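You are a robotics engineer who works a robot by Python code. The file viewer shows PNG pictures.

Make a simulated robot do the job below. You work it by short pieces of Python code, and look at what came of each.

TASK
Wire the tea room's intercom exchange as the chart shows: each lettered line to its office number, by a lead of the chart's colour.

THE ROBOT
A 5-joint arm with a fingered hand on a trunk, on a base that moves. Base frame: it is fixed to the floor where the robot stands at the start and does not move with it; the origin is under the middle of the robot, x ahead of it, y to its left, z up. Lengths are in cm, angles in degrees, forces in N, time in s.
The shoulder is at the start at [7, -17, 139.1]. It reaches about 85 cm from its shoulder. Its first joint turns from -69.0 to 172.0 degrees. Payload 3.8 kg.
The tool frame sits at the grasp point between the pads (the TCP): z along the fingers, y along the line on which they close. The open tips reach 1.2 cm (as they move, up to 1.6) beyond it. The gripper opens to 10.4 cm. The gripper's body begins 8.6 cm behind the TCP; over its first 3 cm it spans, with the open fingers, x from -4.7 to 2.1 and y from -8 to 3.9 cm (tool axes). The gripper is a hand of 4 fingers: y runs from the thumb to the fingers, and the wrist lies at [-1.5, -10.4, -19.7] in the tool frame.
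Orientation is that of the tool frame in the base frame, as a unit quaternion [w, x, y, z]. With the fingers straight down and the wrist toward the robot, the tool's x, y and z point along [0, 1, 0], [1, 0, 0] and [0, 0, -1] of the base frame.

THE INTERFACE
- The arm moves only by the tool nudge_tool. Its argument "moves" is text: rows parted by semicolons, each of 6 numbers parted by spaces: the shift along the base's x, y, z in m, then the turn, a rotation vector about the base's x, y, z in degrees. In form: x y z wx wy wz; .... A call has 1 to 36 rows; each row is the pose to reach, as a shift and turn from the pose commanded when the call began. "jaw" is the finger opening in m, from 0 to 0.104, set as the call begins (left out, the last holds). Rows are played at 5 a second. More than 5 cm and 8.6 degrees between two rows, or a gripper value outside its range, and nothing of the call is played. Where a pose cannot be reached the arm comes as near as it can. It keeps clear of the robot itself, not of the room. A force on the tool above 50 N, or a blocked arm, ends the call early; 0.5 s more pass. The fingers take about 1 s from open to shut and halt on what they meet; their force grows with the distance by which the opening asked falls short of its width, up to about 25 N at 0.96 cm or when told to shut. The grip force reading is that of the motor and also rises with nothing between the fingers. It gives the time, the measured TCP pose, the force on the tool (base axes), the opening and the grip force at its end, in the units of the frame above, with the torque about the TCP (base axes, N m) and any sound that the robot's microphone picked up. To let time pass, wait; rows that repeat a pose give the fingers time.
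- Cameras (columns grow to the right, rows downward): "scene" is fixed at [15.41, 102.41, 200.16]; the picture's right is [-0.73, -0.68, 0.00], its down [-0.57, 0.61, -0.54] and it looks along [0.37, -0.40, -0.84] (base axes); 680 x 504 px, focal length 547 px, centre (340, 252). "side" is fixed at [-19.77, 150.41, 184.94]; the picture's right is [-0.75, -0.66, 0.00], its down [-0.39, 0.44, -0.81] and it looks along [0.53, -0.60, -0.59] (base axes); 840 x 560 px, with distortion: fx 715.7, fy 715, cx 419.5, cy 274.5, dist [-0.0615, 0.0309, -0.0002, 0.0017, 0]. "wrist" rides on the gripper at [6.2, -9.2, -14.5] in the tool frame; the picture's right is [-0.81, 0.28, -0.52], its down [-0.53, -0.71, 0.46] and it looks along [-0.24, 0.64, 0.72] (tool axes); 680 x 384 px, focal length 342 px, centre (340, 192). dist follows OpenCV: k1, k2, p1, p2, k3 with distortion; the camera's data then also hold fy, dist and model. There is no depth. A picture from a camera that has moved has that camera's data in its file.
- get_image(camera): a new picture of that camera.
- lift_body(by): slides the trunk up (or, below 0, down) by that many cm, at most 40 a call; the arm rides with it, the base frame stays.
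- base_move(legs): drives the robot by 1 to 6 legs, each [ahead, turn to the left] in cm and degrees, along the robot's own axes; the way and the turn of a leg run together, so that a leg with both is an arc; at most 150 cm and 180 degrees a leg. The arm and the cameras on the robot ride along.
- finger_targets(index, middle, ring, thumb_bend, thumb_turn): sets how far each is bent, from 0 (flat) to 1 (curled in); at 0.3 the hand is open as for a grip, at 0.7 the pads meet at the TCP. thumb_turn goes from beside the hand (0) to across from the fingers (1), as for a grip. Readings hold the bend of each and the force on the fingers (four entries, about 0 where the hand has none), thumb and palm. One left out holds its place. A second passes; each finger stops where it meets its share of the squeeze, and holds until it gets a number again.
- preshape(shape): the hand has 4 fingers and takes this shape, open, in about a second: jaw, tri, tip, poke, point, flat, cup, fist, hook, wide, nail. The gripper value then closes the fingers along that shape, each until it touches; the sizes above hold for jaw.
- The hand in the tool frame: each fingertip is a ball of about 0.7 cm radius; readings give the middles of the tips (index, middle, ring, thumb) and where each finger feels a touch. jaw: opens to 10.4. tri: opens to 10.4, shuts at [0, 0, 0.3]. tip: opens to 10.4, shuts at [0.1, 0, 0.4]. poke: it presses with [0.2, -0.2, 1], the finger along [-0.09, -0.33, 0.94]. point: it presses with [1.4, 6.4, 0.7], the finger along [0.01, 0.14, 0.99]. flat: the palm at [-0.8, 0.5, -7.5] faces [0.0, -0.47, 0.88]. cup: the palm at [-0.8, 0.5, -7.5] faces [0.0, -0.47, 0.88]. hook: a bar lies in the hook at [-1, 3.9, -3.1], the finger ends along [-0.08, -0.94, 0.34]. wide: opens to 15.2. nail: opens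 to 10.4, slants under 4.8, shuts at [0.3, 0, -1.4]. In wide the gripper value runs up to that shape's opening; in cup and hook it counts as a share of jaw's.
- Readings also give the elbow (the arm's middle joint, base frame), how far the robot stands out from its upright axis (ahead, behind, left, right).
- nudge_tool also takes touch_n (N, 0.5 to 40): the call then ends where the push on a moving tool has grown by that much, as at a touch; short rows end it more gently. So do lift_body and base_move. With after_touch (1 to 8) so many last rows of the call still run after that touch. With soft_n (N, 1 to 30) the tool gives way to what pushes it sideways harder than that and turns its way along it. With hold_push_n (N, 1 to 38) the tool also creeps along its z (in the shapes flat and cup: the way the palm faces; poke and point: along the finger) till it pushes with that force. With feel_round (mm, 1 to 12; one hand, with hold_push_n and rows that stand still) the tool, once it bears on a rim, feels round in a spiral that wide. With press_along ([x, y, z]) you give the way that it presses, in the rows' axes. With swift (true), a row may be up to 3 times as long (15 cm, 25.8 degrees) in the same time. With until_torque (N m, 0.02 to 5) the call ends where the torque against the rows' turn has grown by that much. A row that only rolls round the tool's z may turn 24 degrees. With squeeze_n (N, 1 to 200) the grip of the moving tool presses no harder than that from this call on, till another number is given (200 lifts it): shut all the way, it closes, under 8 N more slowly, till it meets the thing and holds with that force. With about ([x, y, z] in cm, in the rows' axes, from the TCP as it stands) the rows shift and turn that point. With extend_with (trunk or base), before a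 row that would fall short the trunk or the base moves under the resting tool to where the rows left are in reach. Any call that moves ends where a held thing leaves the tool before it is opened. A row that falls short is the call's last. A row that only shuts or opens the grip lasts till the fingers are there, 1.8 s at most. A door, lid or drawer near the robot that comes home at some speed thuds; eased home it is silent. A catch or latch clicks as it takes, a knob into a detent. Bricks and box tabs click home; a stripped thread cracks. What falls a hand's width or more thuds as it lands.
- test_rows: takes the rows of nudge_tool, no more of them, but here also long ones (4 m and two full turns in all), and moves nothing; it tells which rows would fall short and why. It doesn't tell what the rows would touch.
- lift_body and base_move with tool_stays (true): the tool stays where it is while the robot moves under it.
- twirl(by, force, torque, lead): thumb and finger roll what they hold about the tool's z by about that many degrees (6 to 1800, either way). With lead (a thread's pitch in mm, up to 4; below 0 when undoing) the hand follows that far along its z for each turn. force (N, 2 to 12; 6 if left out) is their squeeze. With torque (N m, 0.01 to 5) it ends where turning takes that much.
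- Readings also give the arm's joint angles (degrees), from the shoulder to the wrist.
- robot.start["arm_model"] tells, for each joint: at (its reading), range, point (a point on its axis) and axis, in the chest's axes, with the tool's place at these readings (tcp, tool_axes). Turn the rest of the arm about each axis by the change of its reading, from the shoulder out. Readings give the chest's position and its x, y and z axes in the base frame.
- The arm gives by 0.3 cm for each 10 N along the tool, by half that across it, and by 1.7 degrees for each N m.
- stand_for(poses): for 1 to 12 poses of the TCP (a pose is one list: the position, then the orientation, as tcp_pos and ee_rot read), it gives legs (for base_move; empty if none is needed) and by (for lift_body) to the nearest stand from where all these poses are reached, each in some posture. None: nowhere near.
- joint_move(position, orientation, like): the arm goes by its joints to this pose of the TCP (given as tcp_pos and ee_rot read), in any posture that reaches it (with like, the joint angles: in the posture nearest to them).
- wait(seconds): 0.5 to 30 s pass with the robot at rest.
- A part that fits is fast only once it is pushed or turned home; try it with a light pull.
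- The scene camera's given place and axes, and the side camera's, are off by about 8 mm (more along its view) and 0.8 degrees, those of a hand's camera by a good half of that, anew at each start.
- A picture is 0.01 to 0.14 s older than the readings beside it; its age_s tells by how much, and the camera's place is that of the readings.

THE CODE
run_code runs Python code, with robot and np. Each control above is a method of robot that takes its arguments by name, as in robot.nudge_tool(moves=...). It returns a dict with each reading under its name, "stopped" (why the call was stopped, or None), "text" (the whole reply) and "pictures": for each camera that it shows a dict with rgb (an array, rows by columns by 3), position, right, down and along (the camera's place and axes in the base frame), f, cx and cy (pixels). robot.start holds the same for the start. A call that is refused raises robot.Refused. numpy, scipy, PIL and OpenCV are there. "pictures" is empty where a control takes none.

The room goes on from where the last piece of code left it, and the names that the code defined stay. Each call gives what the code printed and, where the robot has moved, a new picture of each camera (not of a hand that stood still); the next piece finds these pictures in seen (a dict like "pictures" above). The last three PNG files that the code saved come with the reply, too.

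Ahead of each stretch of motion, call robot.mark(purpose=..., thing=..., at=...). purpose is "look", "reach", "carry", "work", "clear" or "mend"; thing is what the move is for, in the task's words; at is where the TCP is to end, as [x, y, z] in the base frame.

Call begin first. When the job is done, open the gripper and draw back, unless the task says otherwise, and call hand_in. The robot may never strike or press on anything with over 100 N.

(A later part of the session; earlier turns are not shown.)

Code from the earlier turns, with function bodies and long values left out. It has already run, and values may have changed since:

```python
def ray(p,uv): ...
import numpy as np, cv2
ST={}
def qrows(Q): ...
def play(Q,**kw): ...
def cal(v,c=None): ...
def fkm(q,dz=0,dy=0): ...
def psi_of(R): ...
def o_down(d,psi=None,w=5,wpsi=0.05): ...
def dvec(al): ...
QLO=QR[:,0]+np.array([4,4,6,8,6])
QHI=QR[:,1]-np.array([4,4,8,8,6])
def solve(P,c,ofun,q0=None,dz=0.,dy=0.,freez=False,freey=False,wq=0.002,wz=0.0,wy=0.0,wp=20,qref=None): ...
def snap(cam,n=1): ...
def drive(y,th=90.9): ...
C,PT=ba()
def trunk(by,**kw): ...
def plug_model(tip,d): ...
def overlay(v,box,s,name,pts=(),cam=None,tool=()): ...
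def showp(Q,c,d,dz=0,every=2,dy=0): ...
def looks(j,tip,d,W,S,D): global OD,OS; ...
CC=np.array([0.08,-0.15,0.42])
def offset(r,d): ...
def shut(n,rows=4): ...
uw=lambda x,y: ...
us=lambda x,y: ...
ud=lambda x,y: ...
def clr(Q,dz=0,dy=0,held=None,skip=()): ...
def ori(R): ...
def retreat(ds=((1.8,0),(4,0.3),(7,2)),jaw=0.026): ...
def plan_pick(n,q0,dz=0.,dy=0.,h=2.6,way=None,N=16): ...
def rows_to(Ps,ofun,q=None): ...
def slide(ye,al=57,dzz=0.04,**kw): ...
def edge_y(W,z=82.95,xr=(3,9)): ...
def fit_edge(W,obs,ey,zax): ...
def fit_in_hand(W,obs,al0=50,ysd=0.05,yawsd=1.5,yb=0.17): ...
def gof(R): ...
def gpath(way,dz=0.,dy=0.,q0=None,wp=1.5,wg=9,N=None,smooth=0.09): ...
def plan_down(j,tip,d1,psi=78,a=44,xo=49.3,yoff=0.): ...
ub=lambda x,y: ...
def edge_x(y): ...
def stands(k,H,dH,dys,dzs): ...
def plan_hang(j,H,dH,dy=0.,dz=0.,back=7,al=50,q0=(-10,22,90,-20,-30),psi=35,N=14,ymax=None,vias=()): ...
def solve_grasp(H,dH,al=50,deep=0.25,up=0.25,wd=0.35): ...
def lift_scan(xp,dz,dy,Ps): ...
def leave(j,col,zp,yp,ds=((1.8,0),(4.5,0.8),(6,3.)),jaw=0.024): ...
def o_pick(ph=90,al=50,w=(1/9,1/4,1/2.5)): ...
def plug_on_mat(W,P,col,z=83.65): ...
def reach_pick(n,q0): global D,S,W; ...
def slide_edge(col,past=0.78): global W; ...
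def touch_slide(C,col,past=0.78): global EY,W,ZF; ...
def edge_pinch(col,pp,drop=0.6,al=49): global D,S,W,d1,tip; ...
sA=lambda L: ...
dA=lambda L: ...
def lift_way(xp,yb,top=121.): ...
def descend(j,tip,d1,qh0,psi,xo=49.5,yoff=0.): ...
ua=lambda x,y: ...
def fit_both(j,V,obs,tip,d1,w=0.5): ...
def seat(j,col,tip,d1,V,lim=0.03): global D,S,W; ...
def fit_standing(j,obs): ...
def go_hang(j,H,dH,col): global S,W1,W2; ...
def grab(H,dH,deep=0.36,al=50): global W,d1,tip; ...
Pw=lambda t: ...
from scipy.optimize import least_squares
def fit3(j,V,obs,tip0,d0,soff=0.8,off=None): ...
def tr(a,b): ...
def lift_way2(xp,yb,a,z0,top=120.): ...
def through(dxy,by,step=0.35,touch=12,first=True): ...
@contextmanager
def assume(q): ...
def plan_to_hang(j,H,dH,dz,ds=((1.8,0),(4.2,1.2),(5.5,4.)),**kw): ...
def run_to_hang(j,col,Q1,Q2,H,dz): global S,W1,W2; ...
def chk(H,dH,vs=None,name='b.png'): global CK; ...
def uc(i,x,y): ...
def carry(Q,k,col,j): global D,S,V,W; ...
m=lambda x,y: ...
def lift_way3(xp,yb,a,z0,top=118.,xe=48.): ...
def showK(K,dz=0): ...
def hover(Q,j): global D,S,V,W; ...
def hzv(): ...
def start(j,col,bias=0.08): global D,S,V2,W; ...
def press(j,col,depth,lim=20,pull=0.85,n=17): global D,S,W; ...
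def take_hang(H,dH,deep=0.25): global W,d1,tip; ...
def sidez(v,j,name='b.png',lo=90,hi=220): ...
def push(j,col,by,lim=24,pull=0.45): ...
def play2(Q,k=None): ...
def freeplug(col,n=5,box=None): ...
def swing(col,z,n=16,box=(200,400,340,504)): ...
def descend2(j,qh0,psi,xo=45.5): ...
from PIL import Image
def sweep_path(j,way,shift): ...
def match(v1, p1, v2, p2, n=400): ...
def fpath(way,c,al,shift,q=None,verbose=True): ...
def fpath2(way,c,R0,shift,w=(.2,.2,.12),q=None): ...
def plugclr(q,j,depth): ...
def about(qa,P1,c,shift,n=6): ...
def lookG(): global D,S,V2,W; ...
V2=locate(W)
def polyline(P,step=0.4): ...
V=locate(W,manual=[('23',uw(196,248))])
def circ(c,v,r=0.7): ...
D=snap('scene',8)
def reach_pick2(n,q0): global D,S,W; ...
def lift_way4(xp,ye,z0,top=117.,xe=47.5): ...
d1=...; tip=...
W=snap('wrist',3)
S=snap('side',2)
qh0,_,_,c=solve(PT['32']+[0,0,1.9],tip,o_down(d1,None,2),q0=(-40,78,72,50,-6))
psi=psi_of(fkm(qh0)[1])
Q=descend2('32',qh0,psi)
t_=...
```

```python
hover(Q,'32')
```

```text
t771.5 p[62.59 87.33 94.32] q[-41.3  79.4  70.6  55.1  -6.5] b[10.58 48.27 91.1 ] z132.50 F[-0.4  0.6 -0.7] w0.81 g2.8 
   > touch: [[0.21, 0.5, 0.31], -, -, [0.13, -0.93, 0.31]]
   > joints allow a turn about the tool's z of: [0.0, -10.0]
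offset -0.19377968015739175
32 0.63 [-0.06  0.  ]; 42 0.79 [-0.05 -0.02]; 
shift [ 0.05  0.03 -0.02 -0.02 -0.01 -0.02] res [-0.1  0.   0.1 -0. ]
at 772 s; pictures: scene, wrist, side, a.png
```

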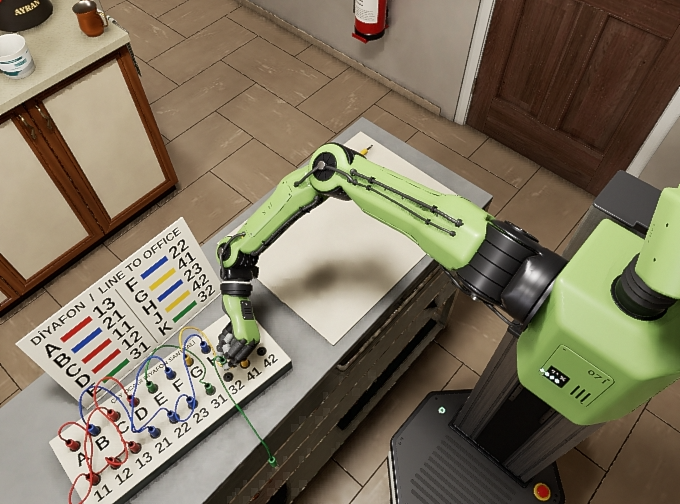

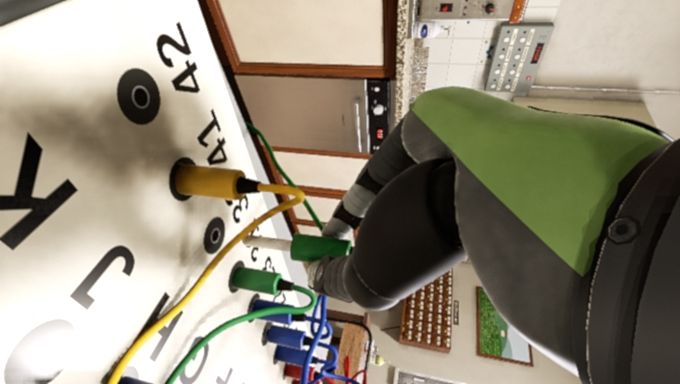

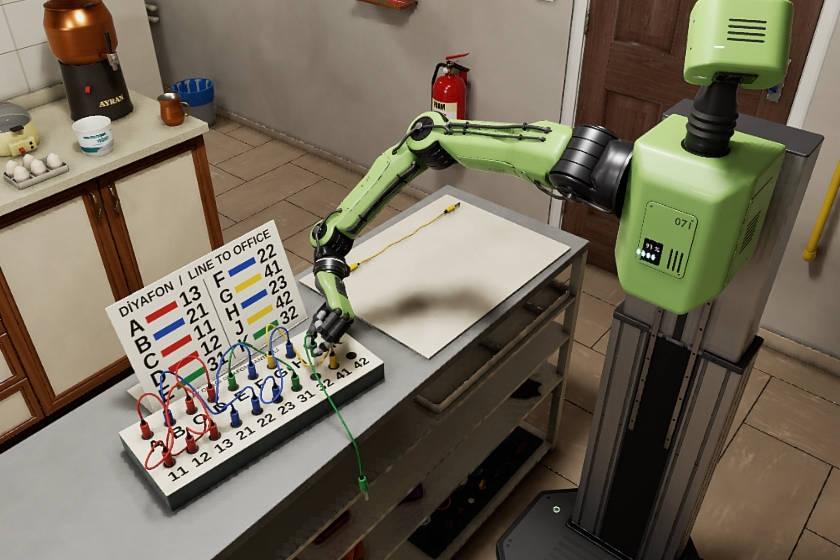

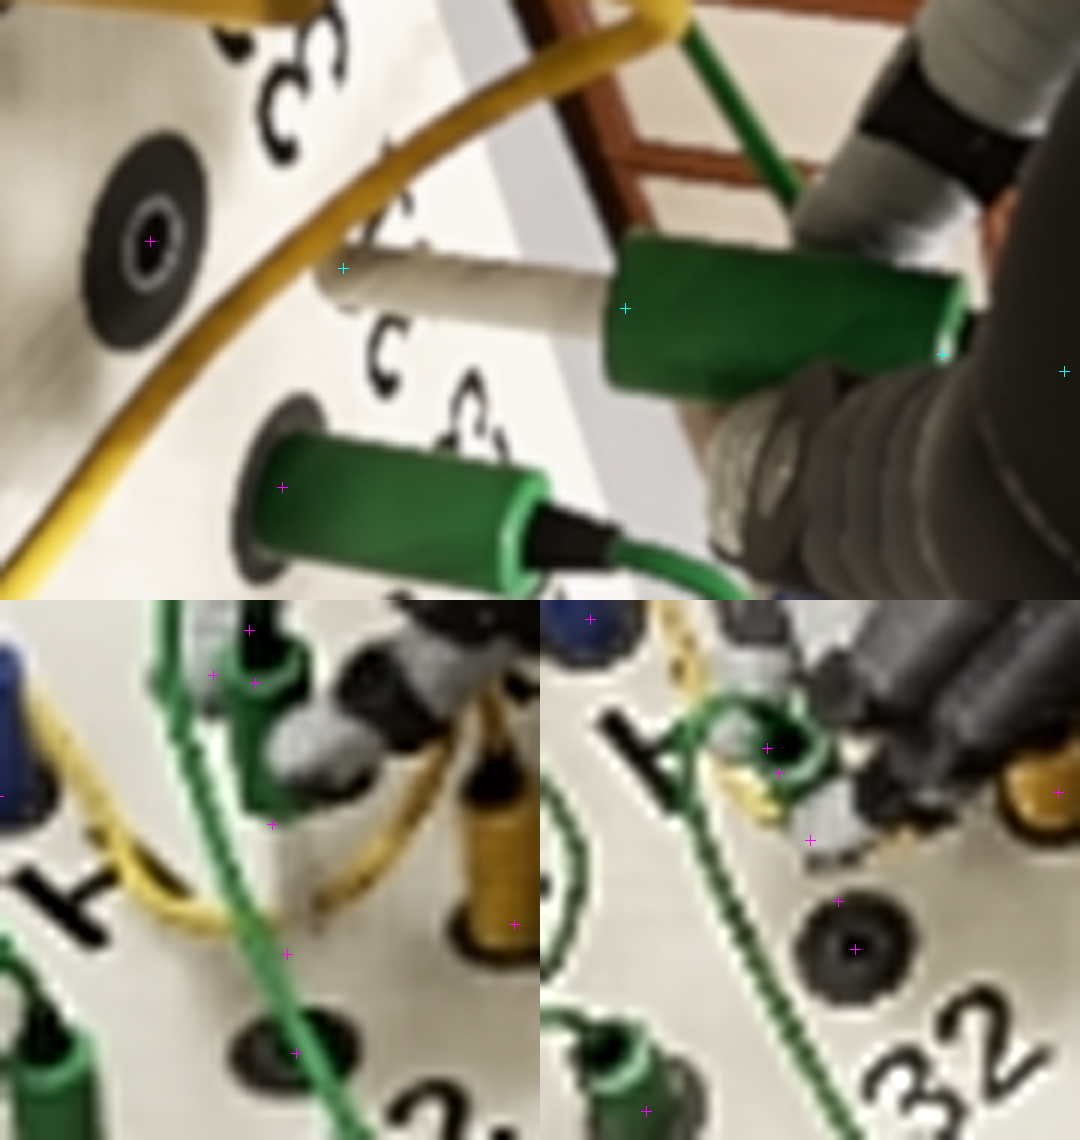

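```python
print(ST['finger forces'],ST['bend'],ST['tips'][[0,3]])
obs=[(V,0.3,uw(350,276),0.7),(V,None,uw(580,304),0.4),(V,2.85,uw(620,309),0.8),(V,5.85,uw(950,350),1.5),(S,0.3,us(298,912),1.0),(S,None,us(290,860),0.5),(S,2.85,us(284,800),1.0),(S,5.85,us(266,660),0.5),(D,5.85,ud(792,748),0.6)]
t3,d3=fit3('32',V,obs,tip,d1)
t2,d2=fit_both('32',V,obs,tip,d1)
print(t3,t2)
```

```text
[4.1, 0.0, 0.0, 0.0, 4.2, 0.0] [0.66, 0.97, 0.99, 0.65, 1.0] [[ 0.1   1.07  0.39]
 [ 0.08 -1.49  0.31]]
alpha 53.1 yaw -4.8 pinch s=4.80 perp 0.27 side off [ 0.13 -0.03] res [ 0.8 -0.3  0.1 -0.6  0.  -0.5  0.2 -0.2 -0.1 -0.  -0.1 -0.2  0.1  0.1 -0.6  0.1 -0.1  1.4 -1.7  0.2 -0. ]
world d [ 0.03 -0.01 -1.  ] tip rel jack [ 0.36 -0.6   2.22]
tip [ 4.07 -0.65  2.99] d [ 0.8  -0.11  0.59] alpha 53.9 yaw -6.4 len 4.26 off [ 0.19 -0.16 -0.28] res [ 0.6  0.3 -0.6 -0.1 -0.4 -0.1 -0.7 -0.4 -0.1 -0.4 -0.2  0.   0.1  1.2 -0.4  1.3 -2.6  1.4  0.2  0.2 -0.3]
alpha 53.2 yaw -4.5 along 0.56 offset -0.03 y -0.03 ct [ 0.09 -0.04  0.35] res [ 1.5 -0.6  0.  -0.9 -0.  -1.2  0.3 -0.7 -3. ]
[ 0.05 -0.03 -1.  ] [ 0.39 -0.61  2.23]
[ 0.02 -0.02 -1.  ] [ 0.21 -0.36  2.11]
[ 4.08 -0.61  3.  ] [ 4.05 -0.55  3.12]
at 772 s; pictures: none, as the robot has not moved
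```

```python
tip=(t3+t2)/2; d1=(d3+d2)/np.linalg.norm(d3+d2)
start('32','green',bias=0.03)
```

```text
enter [-38.   72.3  73.5  45.5  -5.9] 0.004 psi 80
t773.9 p[62.35 87.82 91.53] q[-38.1  72.4  73.5  45.8  -5.9] b[10.58 48.27 91.1 ] z132.29 F[-0.1  0.   0.3] w0.81 g3.3 
   > touch: [[0.22, 0.49, 0.34], -, -, [0.12, -0.84, 0.3]]
   > joints allow a turn about the tool's z of: [0.0, -10.0]
tip rel. jack [-0.05 -0.02 -0.75] offset -0.17
{'panel': (2.1, 0, 4), '41': (1.4, 0, 5), 'soft': (-0.6, 0, 1)}
42 0.70 [ 0.05 -0.17]; 
shift [-0.01  0.12  0.04 -0.01  0.   -0.  ] res [0. 0.]
at 774 s; pictures: scene, wrist, side, a.png
```

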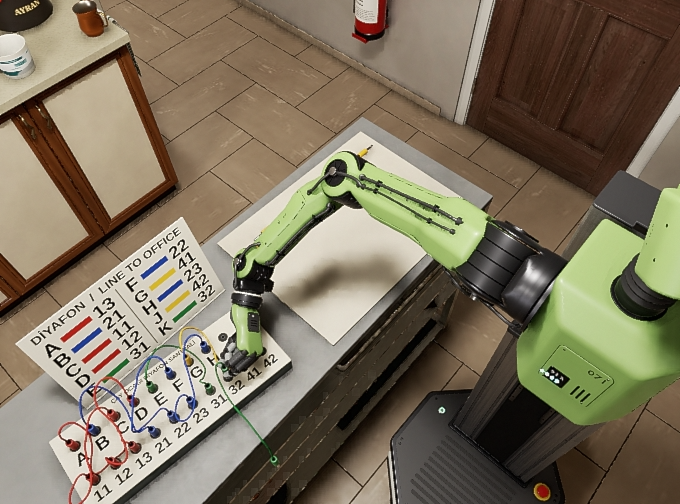

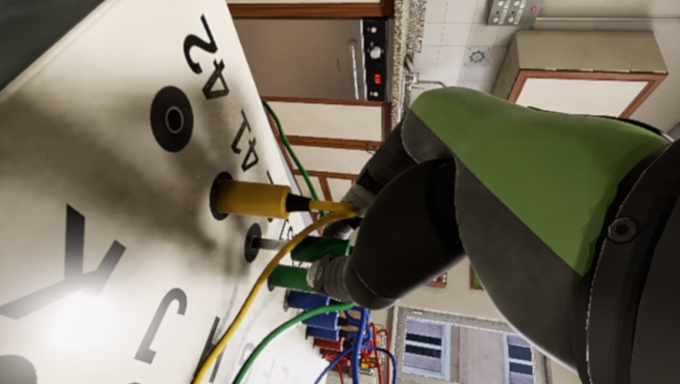

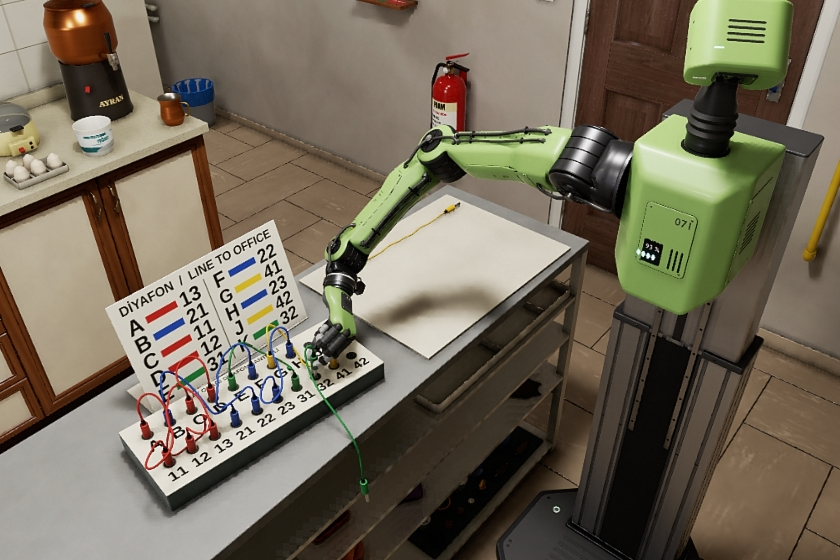

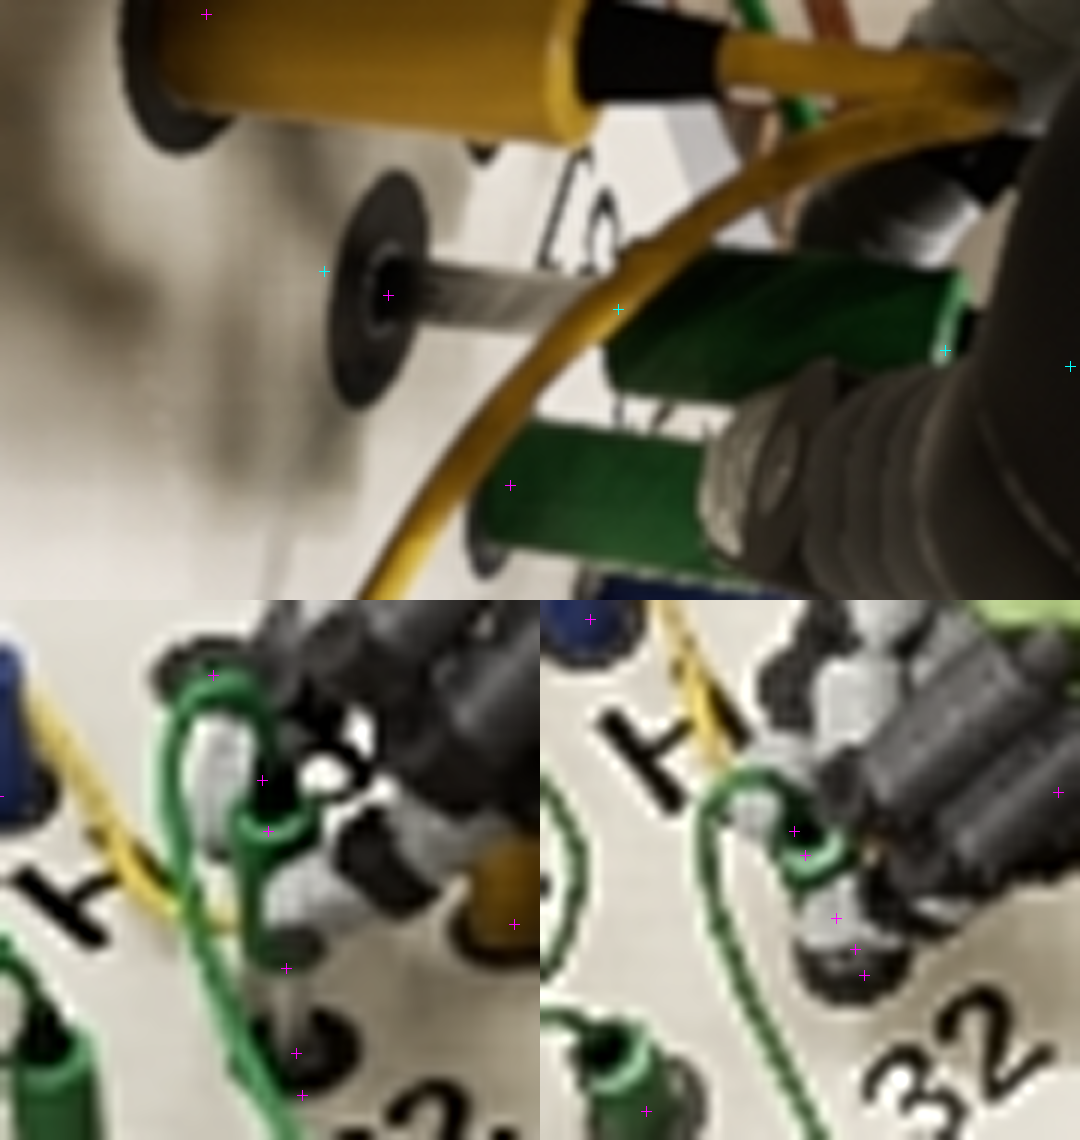

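```python
T,dT=fit_standing('32',[(V2,None,uw(450,293),0.5),(V2,None,uw(540,302),0.4),(V2,2.85,uw(622,312),1.2),(V2,5.85,uw(950,352),1.5),(S,5.85,us(276,812),0.5)])
lean=np.degrees(np.arcsin(np.linalg.norm(dT[:2])))
if lean<2.6:
    r=trunk(-0.65,touch_n=5); print('offset',offset(r,d1))
    r=shut(17,3); o=offset(r,d1); gap=np.linalg.norm(ST['tips'][0]-ST['tips'][3]); print('offset',o,gap)
    if -0.35<o<0.2 and gap>2.2: ok=push('32','green',2.2,lim=17,pull=0.4)
    W=snap('wrist',2);S=snap('side',4);D=snap('scene',4)
    looks('32',tip,d1,W,S,D)
```

```text
depth 0.62 lean deg [-0.42 -1.62] [ 0.1  0.5 -0.1  0.   0.3 -0.4  0.4  0.3 -1.1 -0.4]
t776.0 p[62.32 87.78 90.94] q[-38.1  72.6  73.4  46.   -5.8] b[10.58 48.27 91.1 ] z131.69 F[1.2 0.1 2.6] w0.63 g5.2 
   > touch: [[0.09, 0.58, 0.46], -, -, [0.03, -0.87, 0.31]]
offset -0.07208253983678643
t776.9 p[62.33 87.76 90.92] q[-38.1  72.6  73.4  46.   -5.8] b[10.58 48.27 91.1 ] z131.69 F[-0.7  0.4  3.1] w0.50 g16.9 
   > mean force: [0.56, 0.37, 2.55]
   > touch: [[0.06, 0.62, 0.41], -, -, [-0.05, -0.96, 0.27]]
   > joints allow a turn about the tool's z of: [0.0, 0.0]
offset 0.06512319612405257 2.361546103721035
t778.8 p[62.17 87.94 89.16] q[-38.   72.9  73.5  45.9  -5.3] b[10.58 48.27 91.1 ] z129.50 F[ 0.6  0.1 15. ] w0.53 g17.1 
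   > touch: [[0.11, 0.45, 0.39], -, -, [-0.28, -0.87, 0.15]]
NO SNAP
at 779 s; pictures: scene, wrist, side, a.png
```

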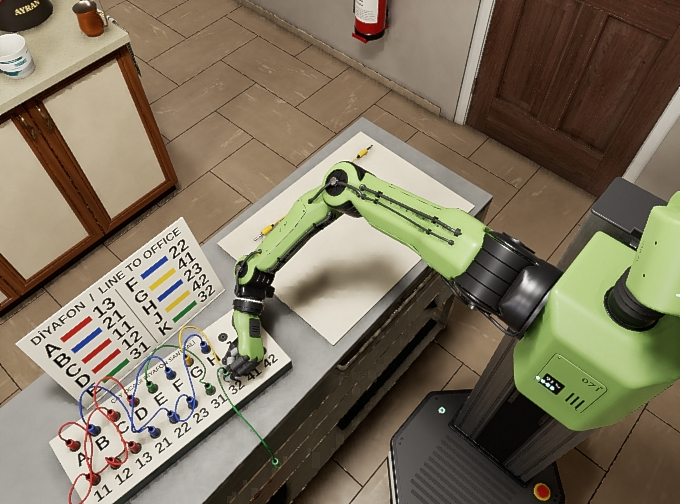

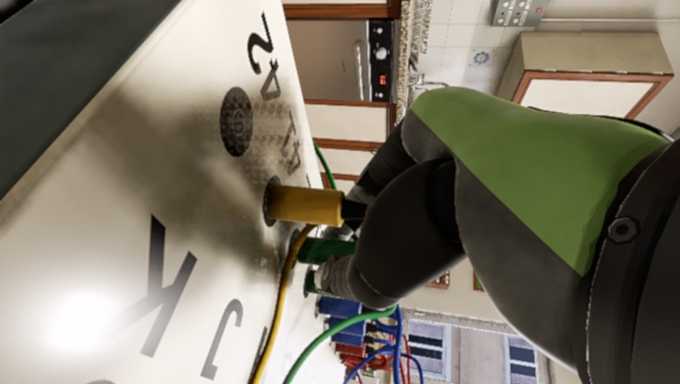

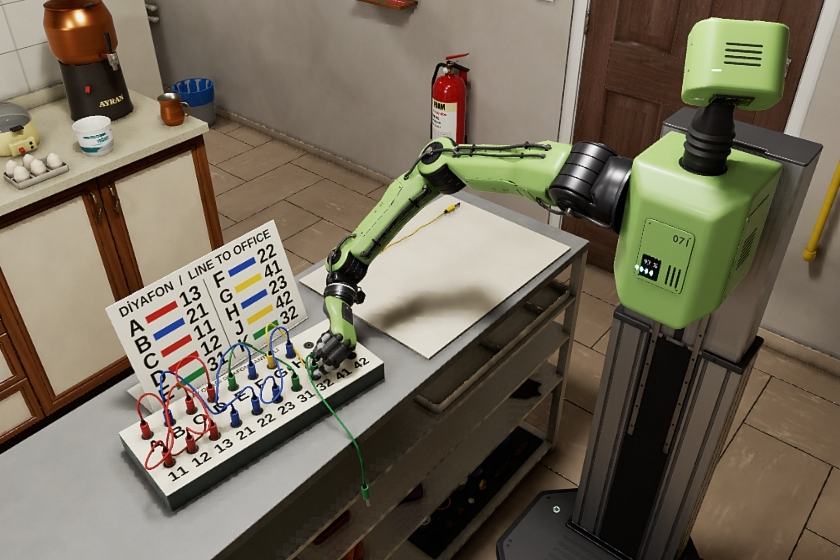

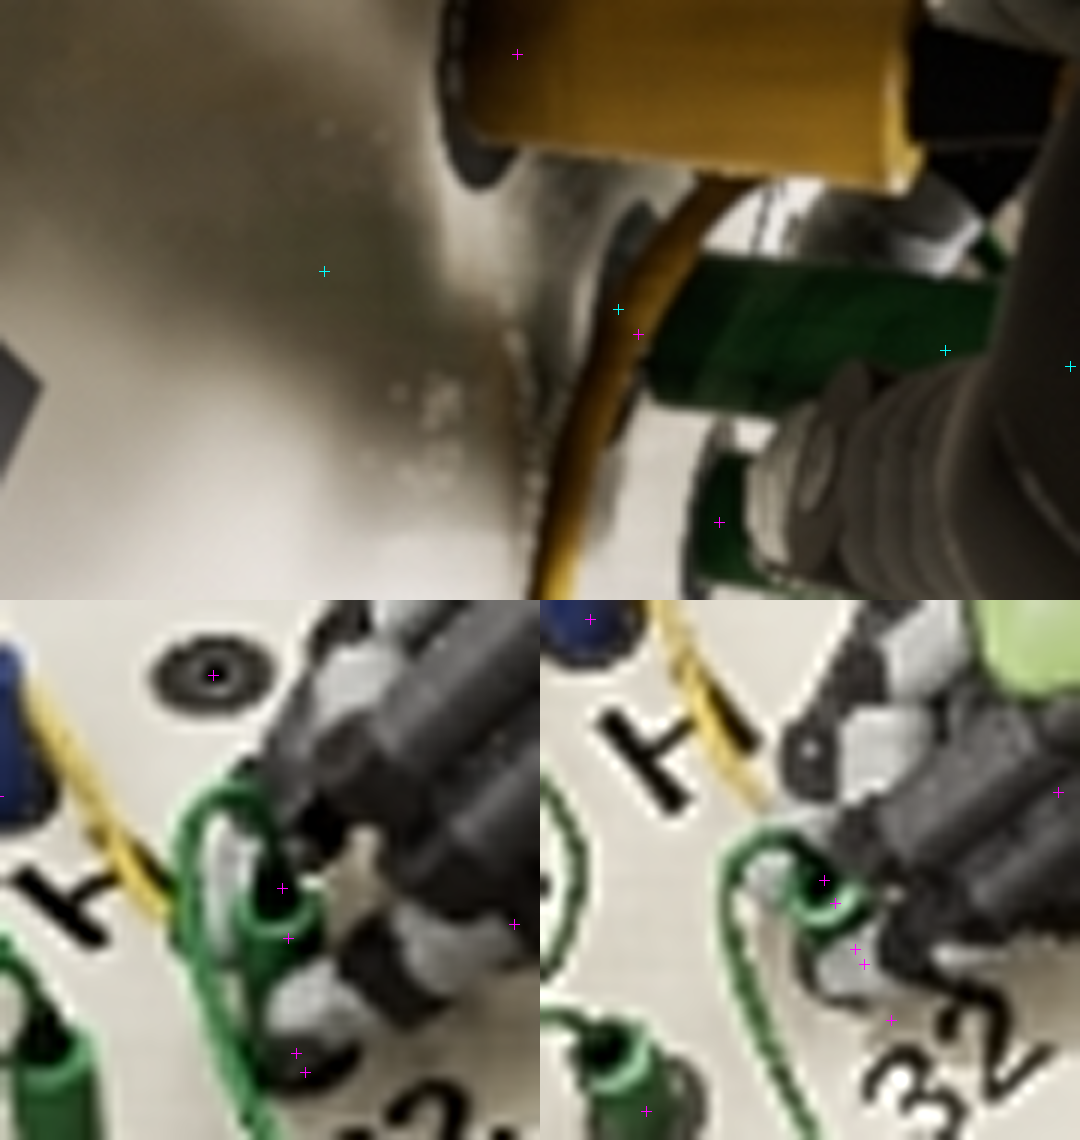

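```python
W=snap('wrist',10)
im=overlay(W,(235,170,375,384),7,None)
Image.fromarray((255*(im/255.)**0.5).astype('uint8')).save('b.png')
c=cal(W); o=np.array(c['position'])
for u in [uw(735,190),uw(680,245),uw(640,295),uw(600,380),uw(570,480),uw(555,580)]:
    d=ray(c,u); d=np.ravel(d[-1] if isinstance(d,tuple) else d)
    print([np.round(o+d*(y-o[1])/d[1],2).tolist() for y in (85,86,86.5,87,87.5)])
```

```text
[[62.27, 85.0, 88.49], [61.85, 86.0, 88.21], [61.64, 86.5, 88.08], [61.43, 87.0, 87.94], [61.22, 87.5, 87.8]]
[[62.77, 85.0, 88.16], [62.39, 86.0, 87.87], [62.19, 86.5, 87.72], [62.0, 87.0, 87.57], [61.81, 87.5, 87.42]]
[[63.21, 85.0, 87.95], [62.85, 86.0, 87.64], [62.67, 86.5, 87.48], [62.5, 87.0, 87.33], [62.32, 87.5, 87.17]]
[[63.9, 85.0, 87.81], [63.59, 86.0, 87.49], [63.43, 86.5, 87.33], [63.28, 87.0, 87.17], [63.13, 87.5, 87.01]]
[[64.65, 85.0, 87.78], [64.4, 86.0, 87.45], [64.27, 86.5, 87.29], [64.15, 87.0, 87.13], [64.02, 87.5, 86.97]]
[[65.36, 85.0, 87.85], [65.16, 86.0, 87.53], [65.06, 86.5, 87.37], [64.95, 87.0, 87.21], [64.85, 87.5, 87.05]]
at 779 s; pictures: b.png
```

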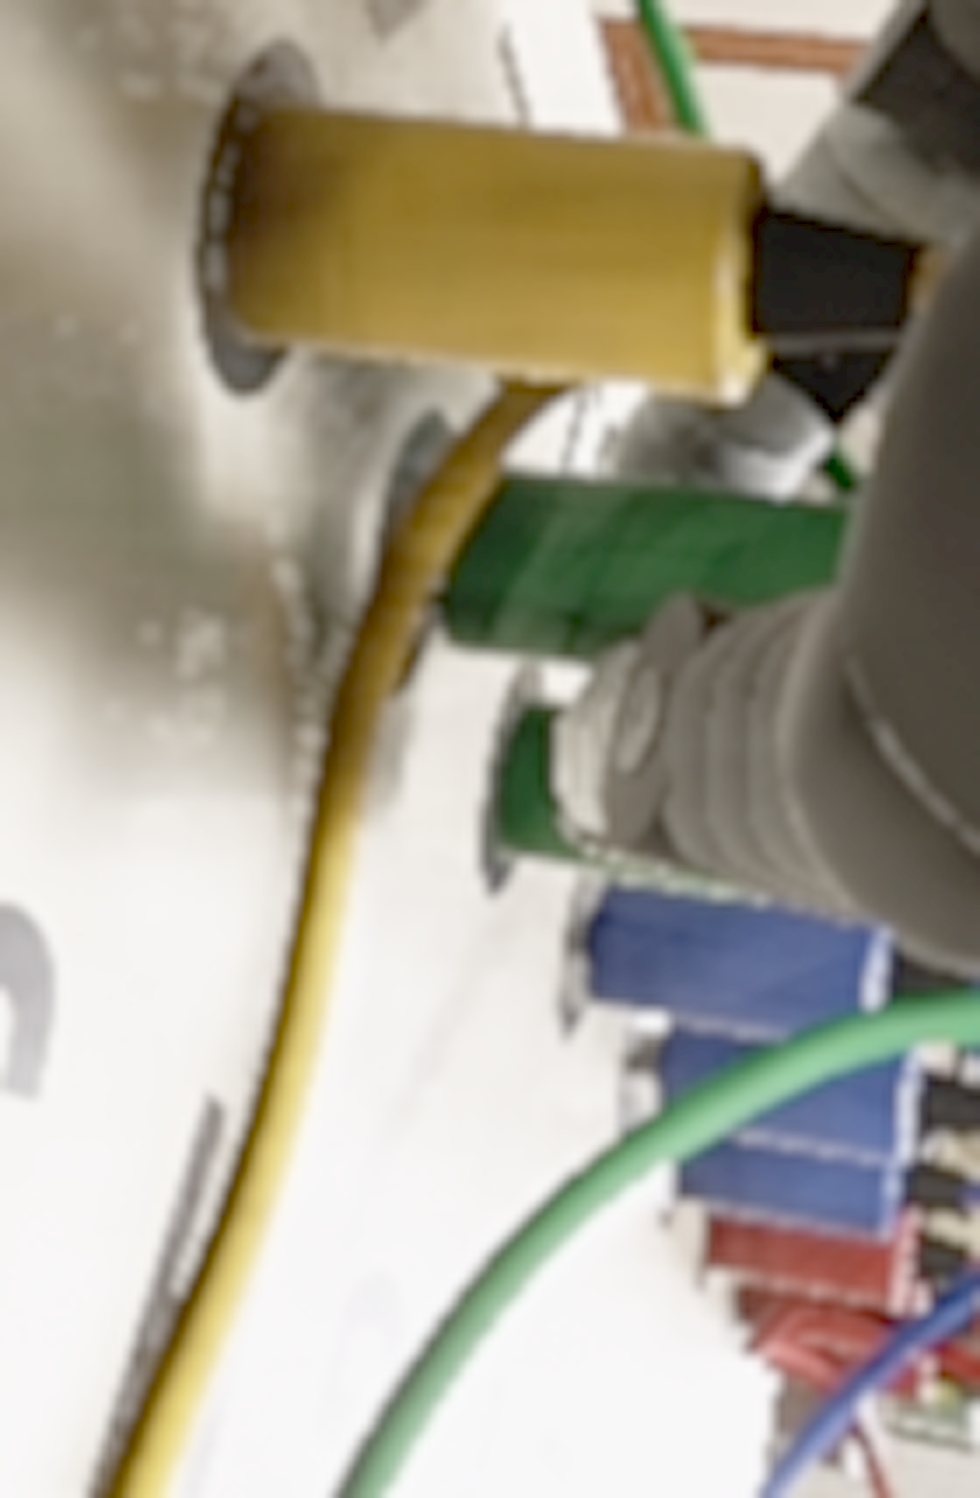

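```python
ok=push('32','green',0.7,lim=7,pull=0.35)
W=snap('wrist',2);S=snap('side',4);D=snap('scene',4)
looks('32',tip,d1,W,S,D)
```

```text
t779.7 p[62.13 88.02 88.52] q[-38.   73.1  73.5  45.8  -5.2] b[10.58 48.27 91.1 ] z128.82 F[ 1.3 -0.1 21.9] w0.56 g16.6 
   > touch: [[0.09, 0.51, 0.29], -, -, [-0.39, -0.91, 0.23]]
   > heard: snap
t781.0 p[62.32 88.03 89.03] q[-38.3  72.6  73.8  45.   -5.3] b[10.58 48.28 91.1 ] z130.16 F[-1.1  4.2 -8.8] w0.59 g16.6 
   > touch: [[0.26, 0.51, 0.29], -, -, [-0.04, -0.9, 0.2]]
pull 8.8 N
at 781 s; pictures: scene, wrist, side, a.png
```

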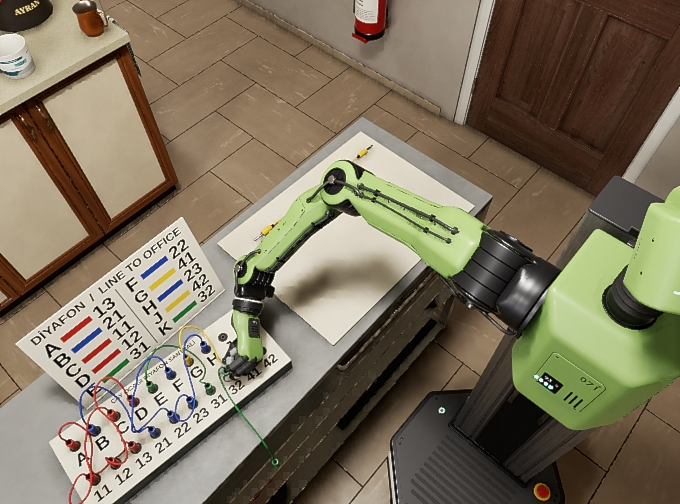

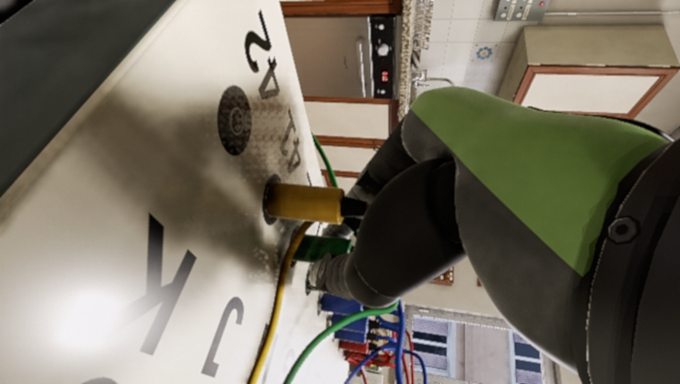

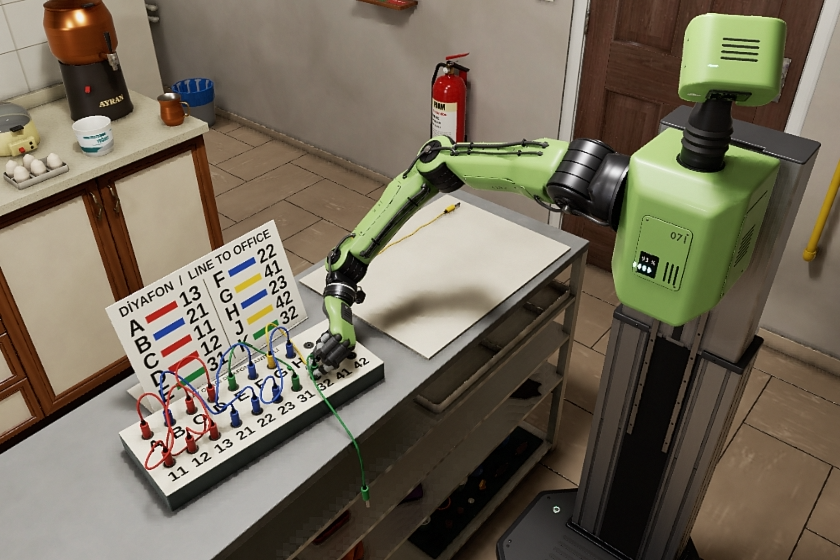

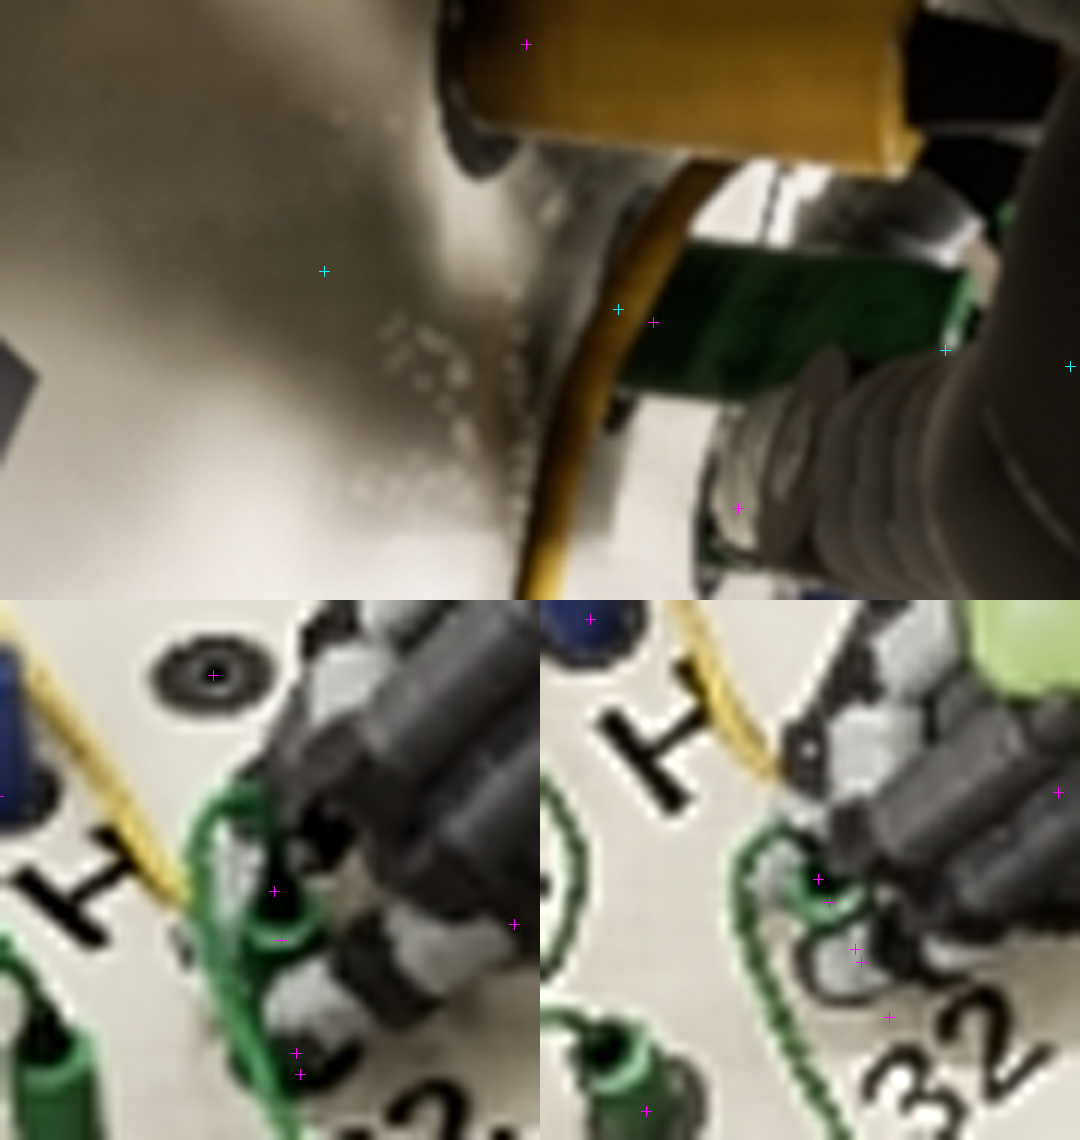

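```python
def pick_opt2(n,ye=66.5,al=50,zpref=132,wz=0.3,dx=0.,q3min=30):
    P1=np.array([PT[n][0]-dx,PT[n][1],83.9]);P2=np.array([PT[n][0]-dx,ye,83.4])
    def res(x):
        dy,dz=x[:2];o=[]
        for q,P,t,w in ((x[2:7],P1,(90,al,0),(1/10,1/8,1/3)),(x[7:12],P2,(90,al,0),(1/7,1/3,1/2))):
            p,R=fkm(q,dz,dy);o+=list((p+R@CC-P)*10);o+=list((ori(R)-t)*w)
        o+=list((x[2:7]-x[7:12])*0.012);o.append((ST['cp'][2]+dz-zpref)*wz);o.append(max(0,q3min-x[4])*0.3);o.append(max(0,q3min-x[9])*0.3);o.append(max(0,x[6]-158)*0.3)
        return np.array(o)
    out=[]
    for a,z,q in [(36,132,(-40,67,60,-10,155)),(30,134,(-25,57,35,15,138)),(44,128,(-20,60,45,-5,140)),(40,135,(-20,55,45,-5,140))]:
        x0=np.r_[ye-a-ST['b'][1],z-ST['cp'][2],q,q]
        lo=np.r_[-90,100-ST['cp'][2],QLO,QLO];hi=np.r_[30,146-ST['cp'][2],QHI,QHI]
        s=least_squares(res,np.clip(x0,lo+.1,hi-.1),bounds=(lo,hi),max_nfev=120);out.append((s.cost,s.x))
    out.sort(key=lambda e:e[0]);last=None
    for c,x in out:
        if last is not None and abs(c-last)<0.01: continue
        last=c
        if c<6: print(n,'dx',dx,'c%.2f yb %.1f z %.1f'%(c,ST['b'][1]+x[0],ST['cp'][2]+x[1]),np.round(x[2:7]).astype(int),np.round(ori(fkm(x[2:7])[1])),np.round(x[7:]).astype(int),np.round(ori(fkm(x[7:])[1])))
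    return out[0][1]
print(ST['b'])
for dx in (0.5,2.5):
    for zpref in (132,136): pick_opt2('p1',zpref=zpref,dx=dx,wz=0.15)
```

```text
[10.58 48.28 91.1 ]
p1 dx 0.5 c1.24 yb 36.2 z 135.6 [-30  57  30  21 136] [96. 56. -2.] [-11  53  33   2 132] [86. 49.  1.]
p1 dx 0.5 c1.07 yb 36.7 z 136.3 [-29  57  30  19 136] [95. 57. -2.] [ -9  52  30   3 130] [85. 49.  1.]
p1 dx 2.5 c1.24 yb 33.0 z 137.3 [-25  55  30  20 132] [98. 54. -2.] [ -4  50  31  -1 126] [86. 49.  1.]
p1 dx 2.5 c0.91 yb 33.4 z 137.7 [-25  54  30  19 132] [97. 54. -2.] [ -4  49  30   0 125] [86. 49.  1.]
at 781 s; pictures: none, as the robot has not moved
```

```python
XP=pick_opt2('p1',zpref=135,dx=0.3,wz=0.15)
yp=ST['b'][1]+XP[0]; zp=ST['cp'][2]+XP[1]
ds=((1.2,1.0),(2.2,3.2),(3.2,6.0))
qs=retreat(ds)
for q in qs:
    p,R=fkm(q); print(np.round(q),np.round(p+R@CC,1),'psi %.0f'%psi_of(R),clr([q]))
print([clr([qs[-1]],max(zp-ST['cp'][2],0),f*(yp-ST['b'][1])) for f in np.linspace(0,1,6)])
```

```text
p1 dx 0.3 c1.10 yb 36.9 z 136.0 [-30  57  30  19 137] [95. 57. -2.] [-10  53  31   3 131] [85. 49.  1.]
[-38.  73.  74.  45.  -5.] [62.5 88.3 88.7] psi 80 {'panel': (1.7, 0, 4), '41': (1.2, 0, 5), '32': (0.1, 0, 1), 'soft': (-0.6, 0, 1)}
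[-40.  76.  71.  54.  -6.] [62.3 87.3 90.4] psi 88 {'panel': (3.4, 0, 4), '32': (0.1, 0, 1), 'soft': (0.3, 0, 1)}
[-42.  81.  67.  65.  -6.] [62.2 86.6 93.2] psi 97 {'32': (1.4, 0, 1), 'soft': (1.7, 0, 0)}
[-43.  85.  63.  77.  -7.] [62.1 85.8 96.6] psi 106 {'soft': (3.7, 0, 1)}
[{}, {}, {}, {}, {}, {}]
at 781 s; pictures: none, as the robot has not moved
```

```python
leave('32','green',zp,yp,ds=ds,jaw=0.027)
S=snap('side',8);D=snap('scene',8)
a=overlay(S,(255,305,395,415),6,None,pts=[PT[n] for n in ('K','J','42')]); b=overlay(D,(165,300,305,410),6,None,pts=[PT[n] for n in ('K','J','42')])
Image.fromarray(np.hstack([a,b])).save('b.png')
Q,q1,qp=plan_pick('p1',XP[2:7]); print(clr(Q)); showp(Q,CC,dvec(50),every=3)
print(robot.test_rows(moves=qrows(Q))['text'][:100])
```

```text
{'32': (0.2, 0, 1), 'soft': (0.8, 0, 1)} []
t784.0 p[62.13 85.37 97.31] q[-42.7  85.1  62.7  77.1  -7.1] b[10.58 48.27 91.1 ] z129.99 F[-0.2 -0.7  0. ] w2.76 g0.1 
   > joints allow a turn about the tool's z of: [20.0, 0.0]
t785.3 p[ 61.97  85.33 103.25] q[-42.7  85.   62.8  77.   -7.1] b[10.58 48.27 91.1 ] z136.13 F[-0.8  0.7  0.1] w2.76 g0.1 
t786.9 p[ 62.39  73.69 103.35] q[-42.7  85.   62.7  77.1  -7.1] b[10.95 36.66 91.  ] z136.10 F[-0.1 -0.5 -0.6] w2.76 g0.0 
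grasp [-22.  54.  19.  28. 133.] [94.24 52.06 -1.29] 0.41 pre [-26.  57.  19.  34. 134.] [99.58 51.64 -1.66] 0.94 {'table': (1.7, 0, 9), 'mat': (1.3, 0, 9)}
24 {'mat': (3.6, 23, 9)}
{'mat': (3.6, 23, 9)}
[-42  84  61  77  -4] pinch [ 63.1  73.6 102.7] pin [-0.18  0.01 -0.98] g [ 0.77 -0.18  0.61] psi 105
[-38  77  53  78  16] pinch [ 67.1  71.1 100.5] pin [-0.39 -0.09 -0.92] g [ 0.6  -0.37  0.71] psi 101
[-34  72  45  76  35] pinch [71.  68.5 98.4] pin [-0.61 -0.09 -0.79] g [ 0.36 -0.48  0.8 ] psi 100
[-31  68  36  73  53] pinch [74.7 65.7 96.3] pin [-0.78  0.03 -0.63] g [ 0.1  -0.5   0.86] psi 103
[-29  66  29  68  71] pinch [78.2 62.6 94.4] pin [-0.86  0.23 -0.46] g [-0.14 -0.44  0.89] psi 109
[-28  63  22  61  90] pinch [81.5 59.3 92.7] pin [-0.81  0.49 -0.31] g [-0.34 -0.33  0.88] psi 115
[-28  61  18  53 108] pinch [84.4 56.  90.8] pin [-0.64  0.75 -0.18] g [-0.48 -0.18  0.86] psi 114
[-27  59  17  42 125] pinch [86.6 53.4 88.3] pin [-0.34  0.94 -0.08] g [-0.58 -0.04  0.82] psi 107
[-26  57  19  34 134] pinch [87.1 53.3 86.3] pin [-0.17  0.99 -0.03] g [-0.62  0.03  0.78] psi 102
every row is in reach
fingertips at the last pose, as now bent (base frame): [[89.2, 53.7, 86.2], [8
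at 787 s; pictures: scene, wrist, side, b.png
```

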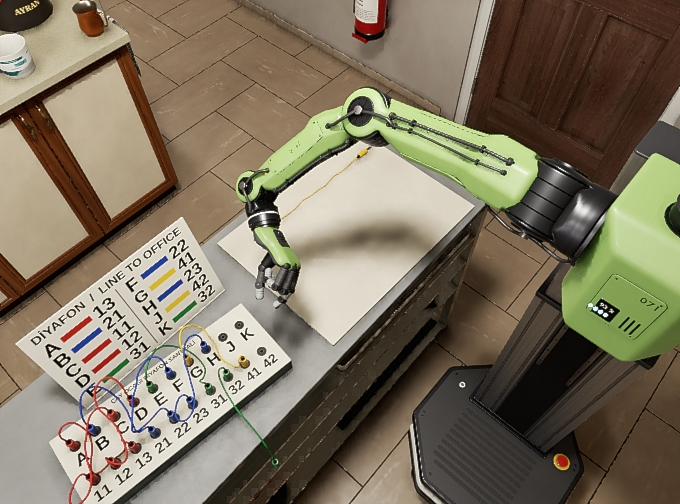

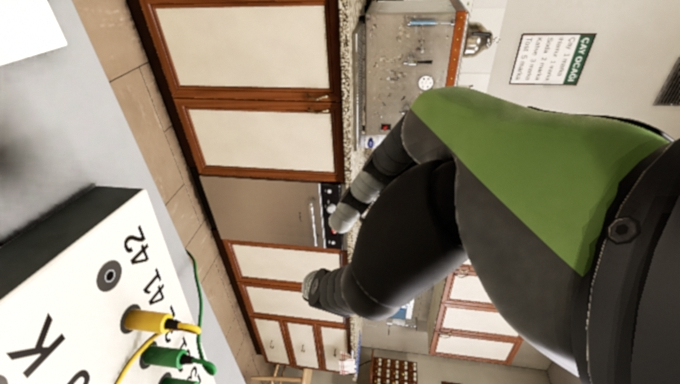

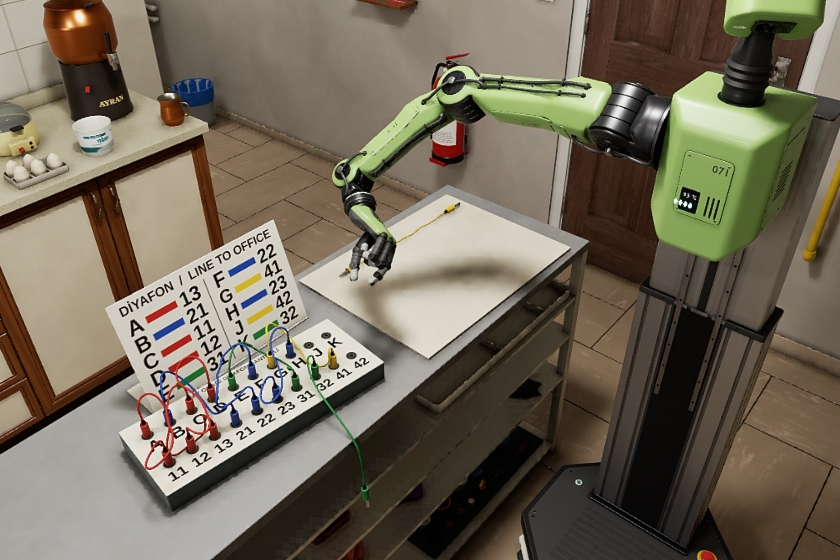

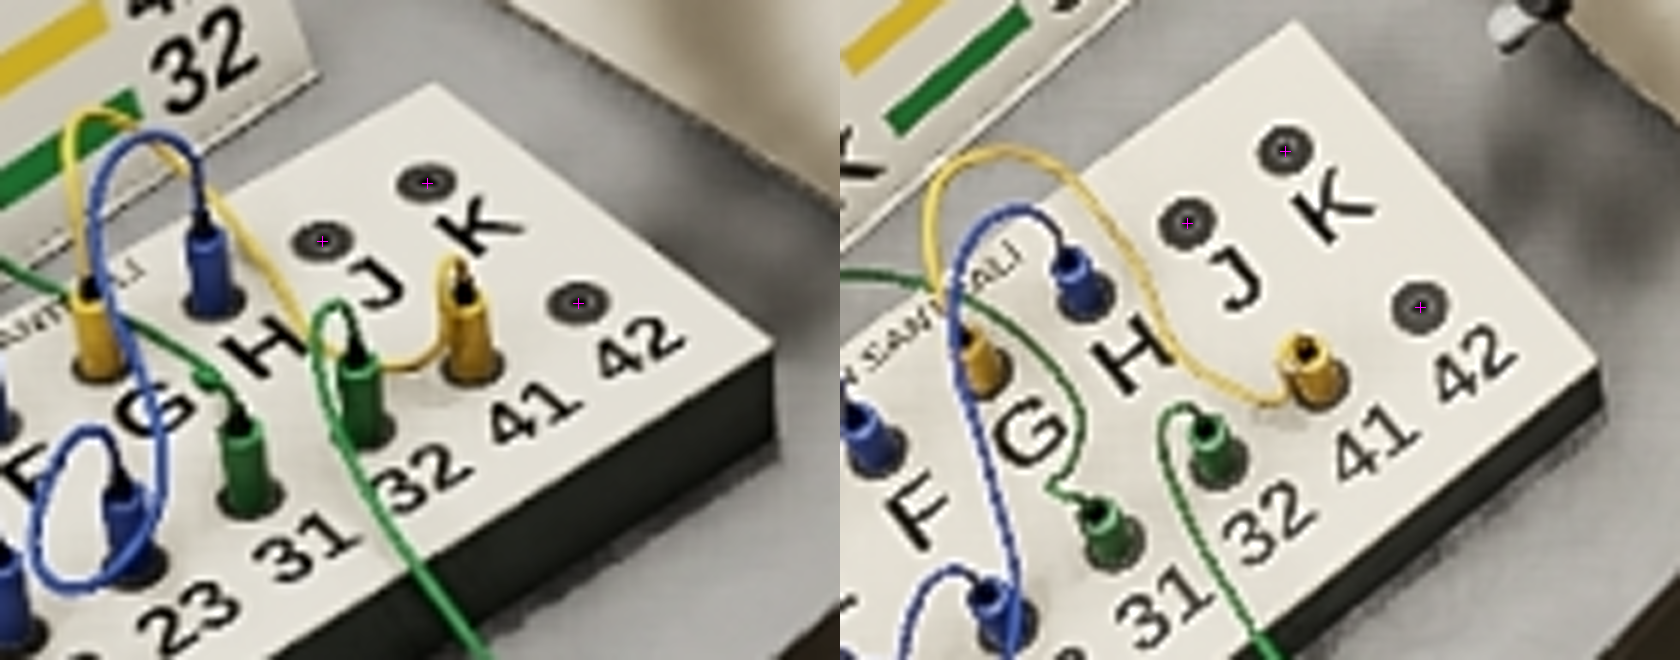

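```python
robot.mark(purpose='reach',thing='yellow lead',at=[float(v) for v in fkm(q1)[0]])
r=play(Q,jaw=0.023)
W=snap('wrist',3);C=plug_on_mat(W,PT['p1'],'yellow')
overlay(W,(190,170,400,330),5,'a.png',pts=np.array([C,C+[0,1.5,0],C+[0,4.35,0]]))
Pg_=np.array([C[0]-0.1,C[1]-0.2,0])
qs=rows_to([Pg_+[0,-.25,85.3],Pg_+[0,0,84.5],Pg_+[0,0,84.1],Pg_+[0,0,83.75],Pg_+[0,0,83.4]],o_pick(al=52))
for q in qs:
    p,R=fkm(q); print(np.round(q,1),np.round(p+R@CC,2),np.round(ori(R),1))
```

```text
t792.2 p[87.14 53.14 86.66] q[-25.4  56.5  18.3  34.6 133.9] b[10.95 36.66 91.  ] z136.18 F[0.6 0.6 0.1] w2.65 g0.1 
   > joints allow a turn about the tool's z of: [10.0, 0.0]
plug [87.21 54.43 83.65] width 1.60 rel. PT [ 0.13  0.34 -0.16]
[-24.   55.7  19.4  30.3 132.8] [87.11 53.98 85.3 ] [97.4 52.5 -1. ]
[-22.7  54.9  19.5  27.9 132.5] [87.11 54.23 84.5 ] [95.6 52.6 -0.9]
[-22.1  54.5  19.5  26.8 132.4] [87.11 54.23 84.1 ] [94.6 52.8 -0.8]
[-21.7  54.1  19.4  25.8 132.4] [87.11 54.23 83.75] [93.7 53.  -0.8]
[-21.2  53.8  19.4  24.8 132.3] [87.11 54.23 83.4 ] [92.9 53.2 -0.8]
at 792 s; pictures: scene, wrist, side, a.png
```

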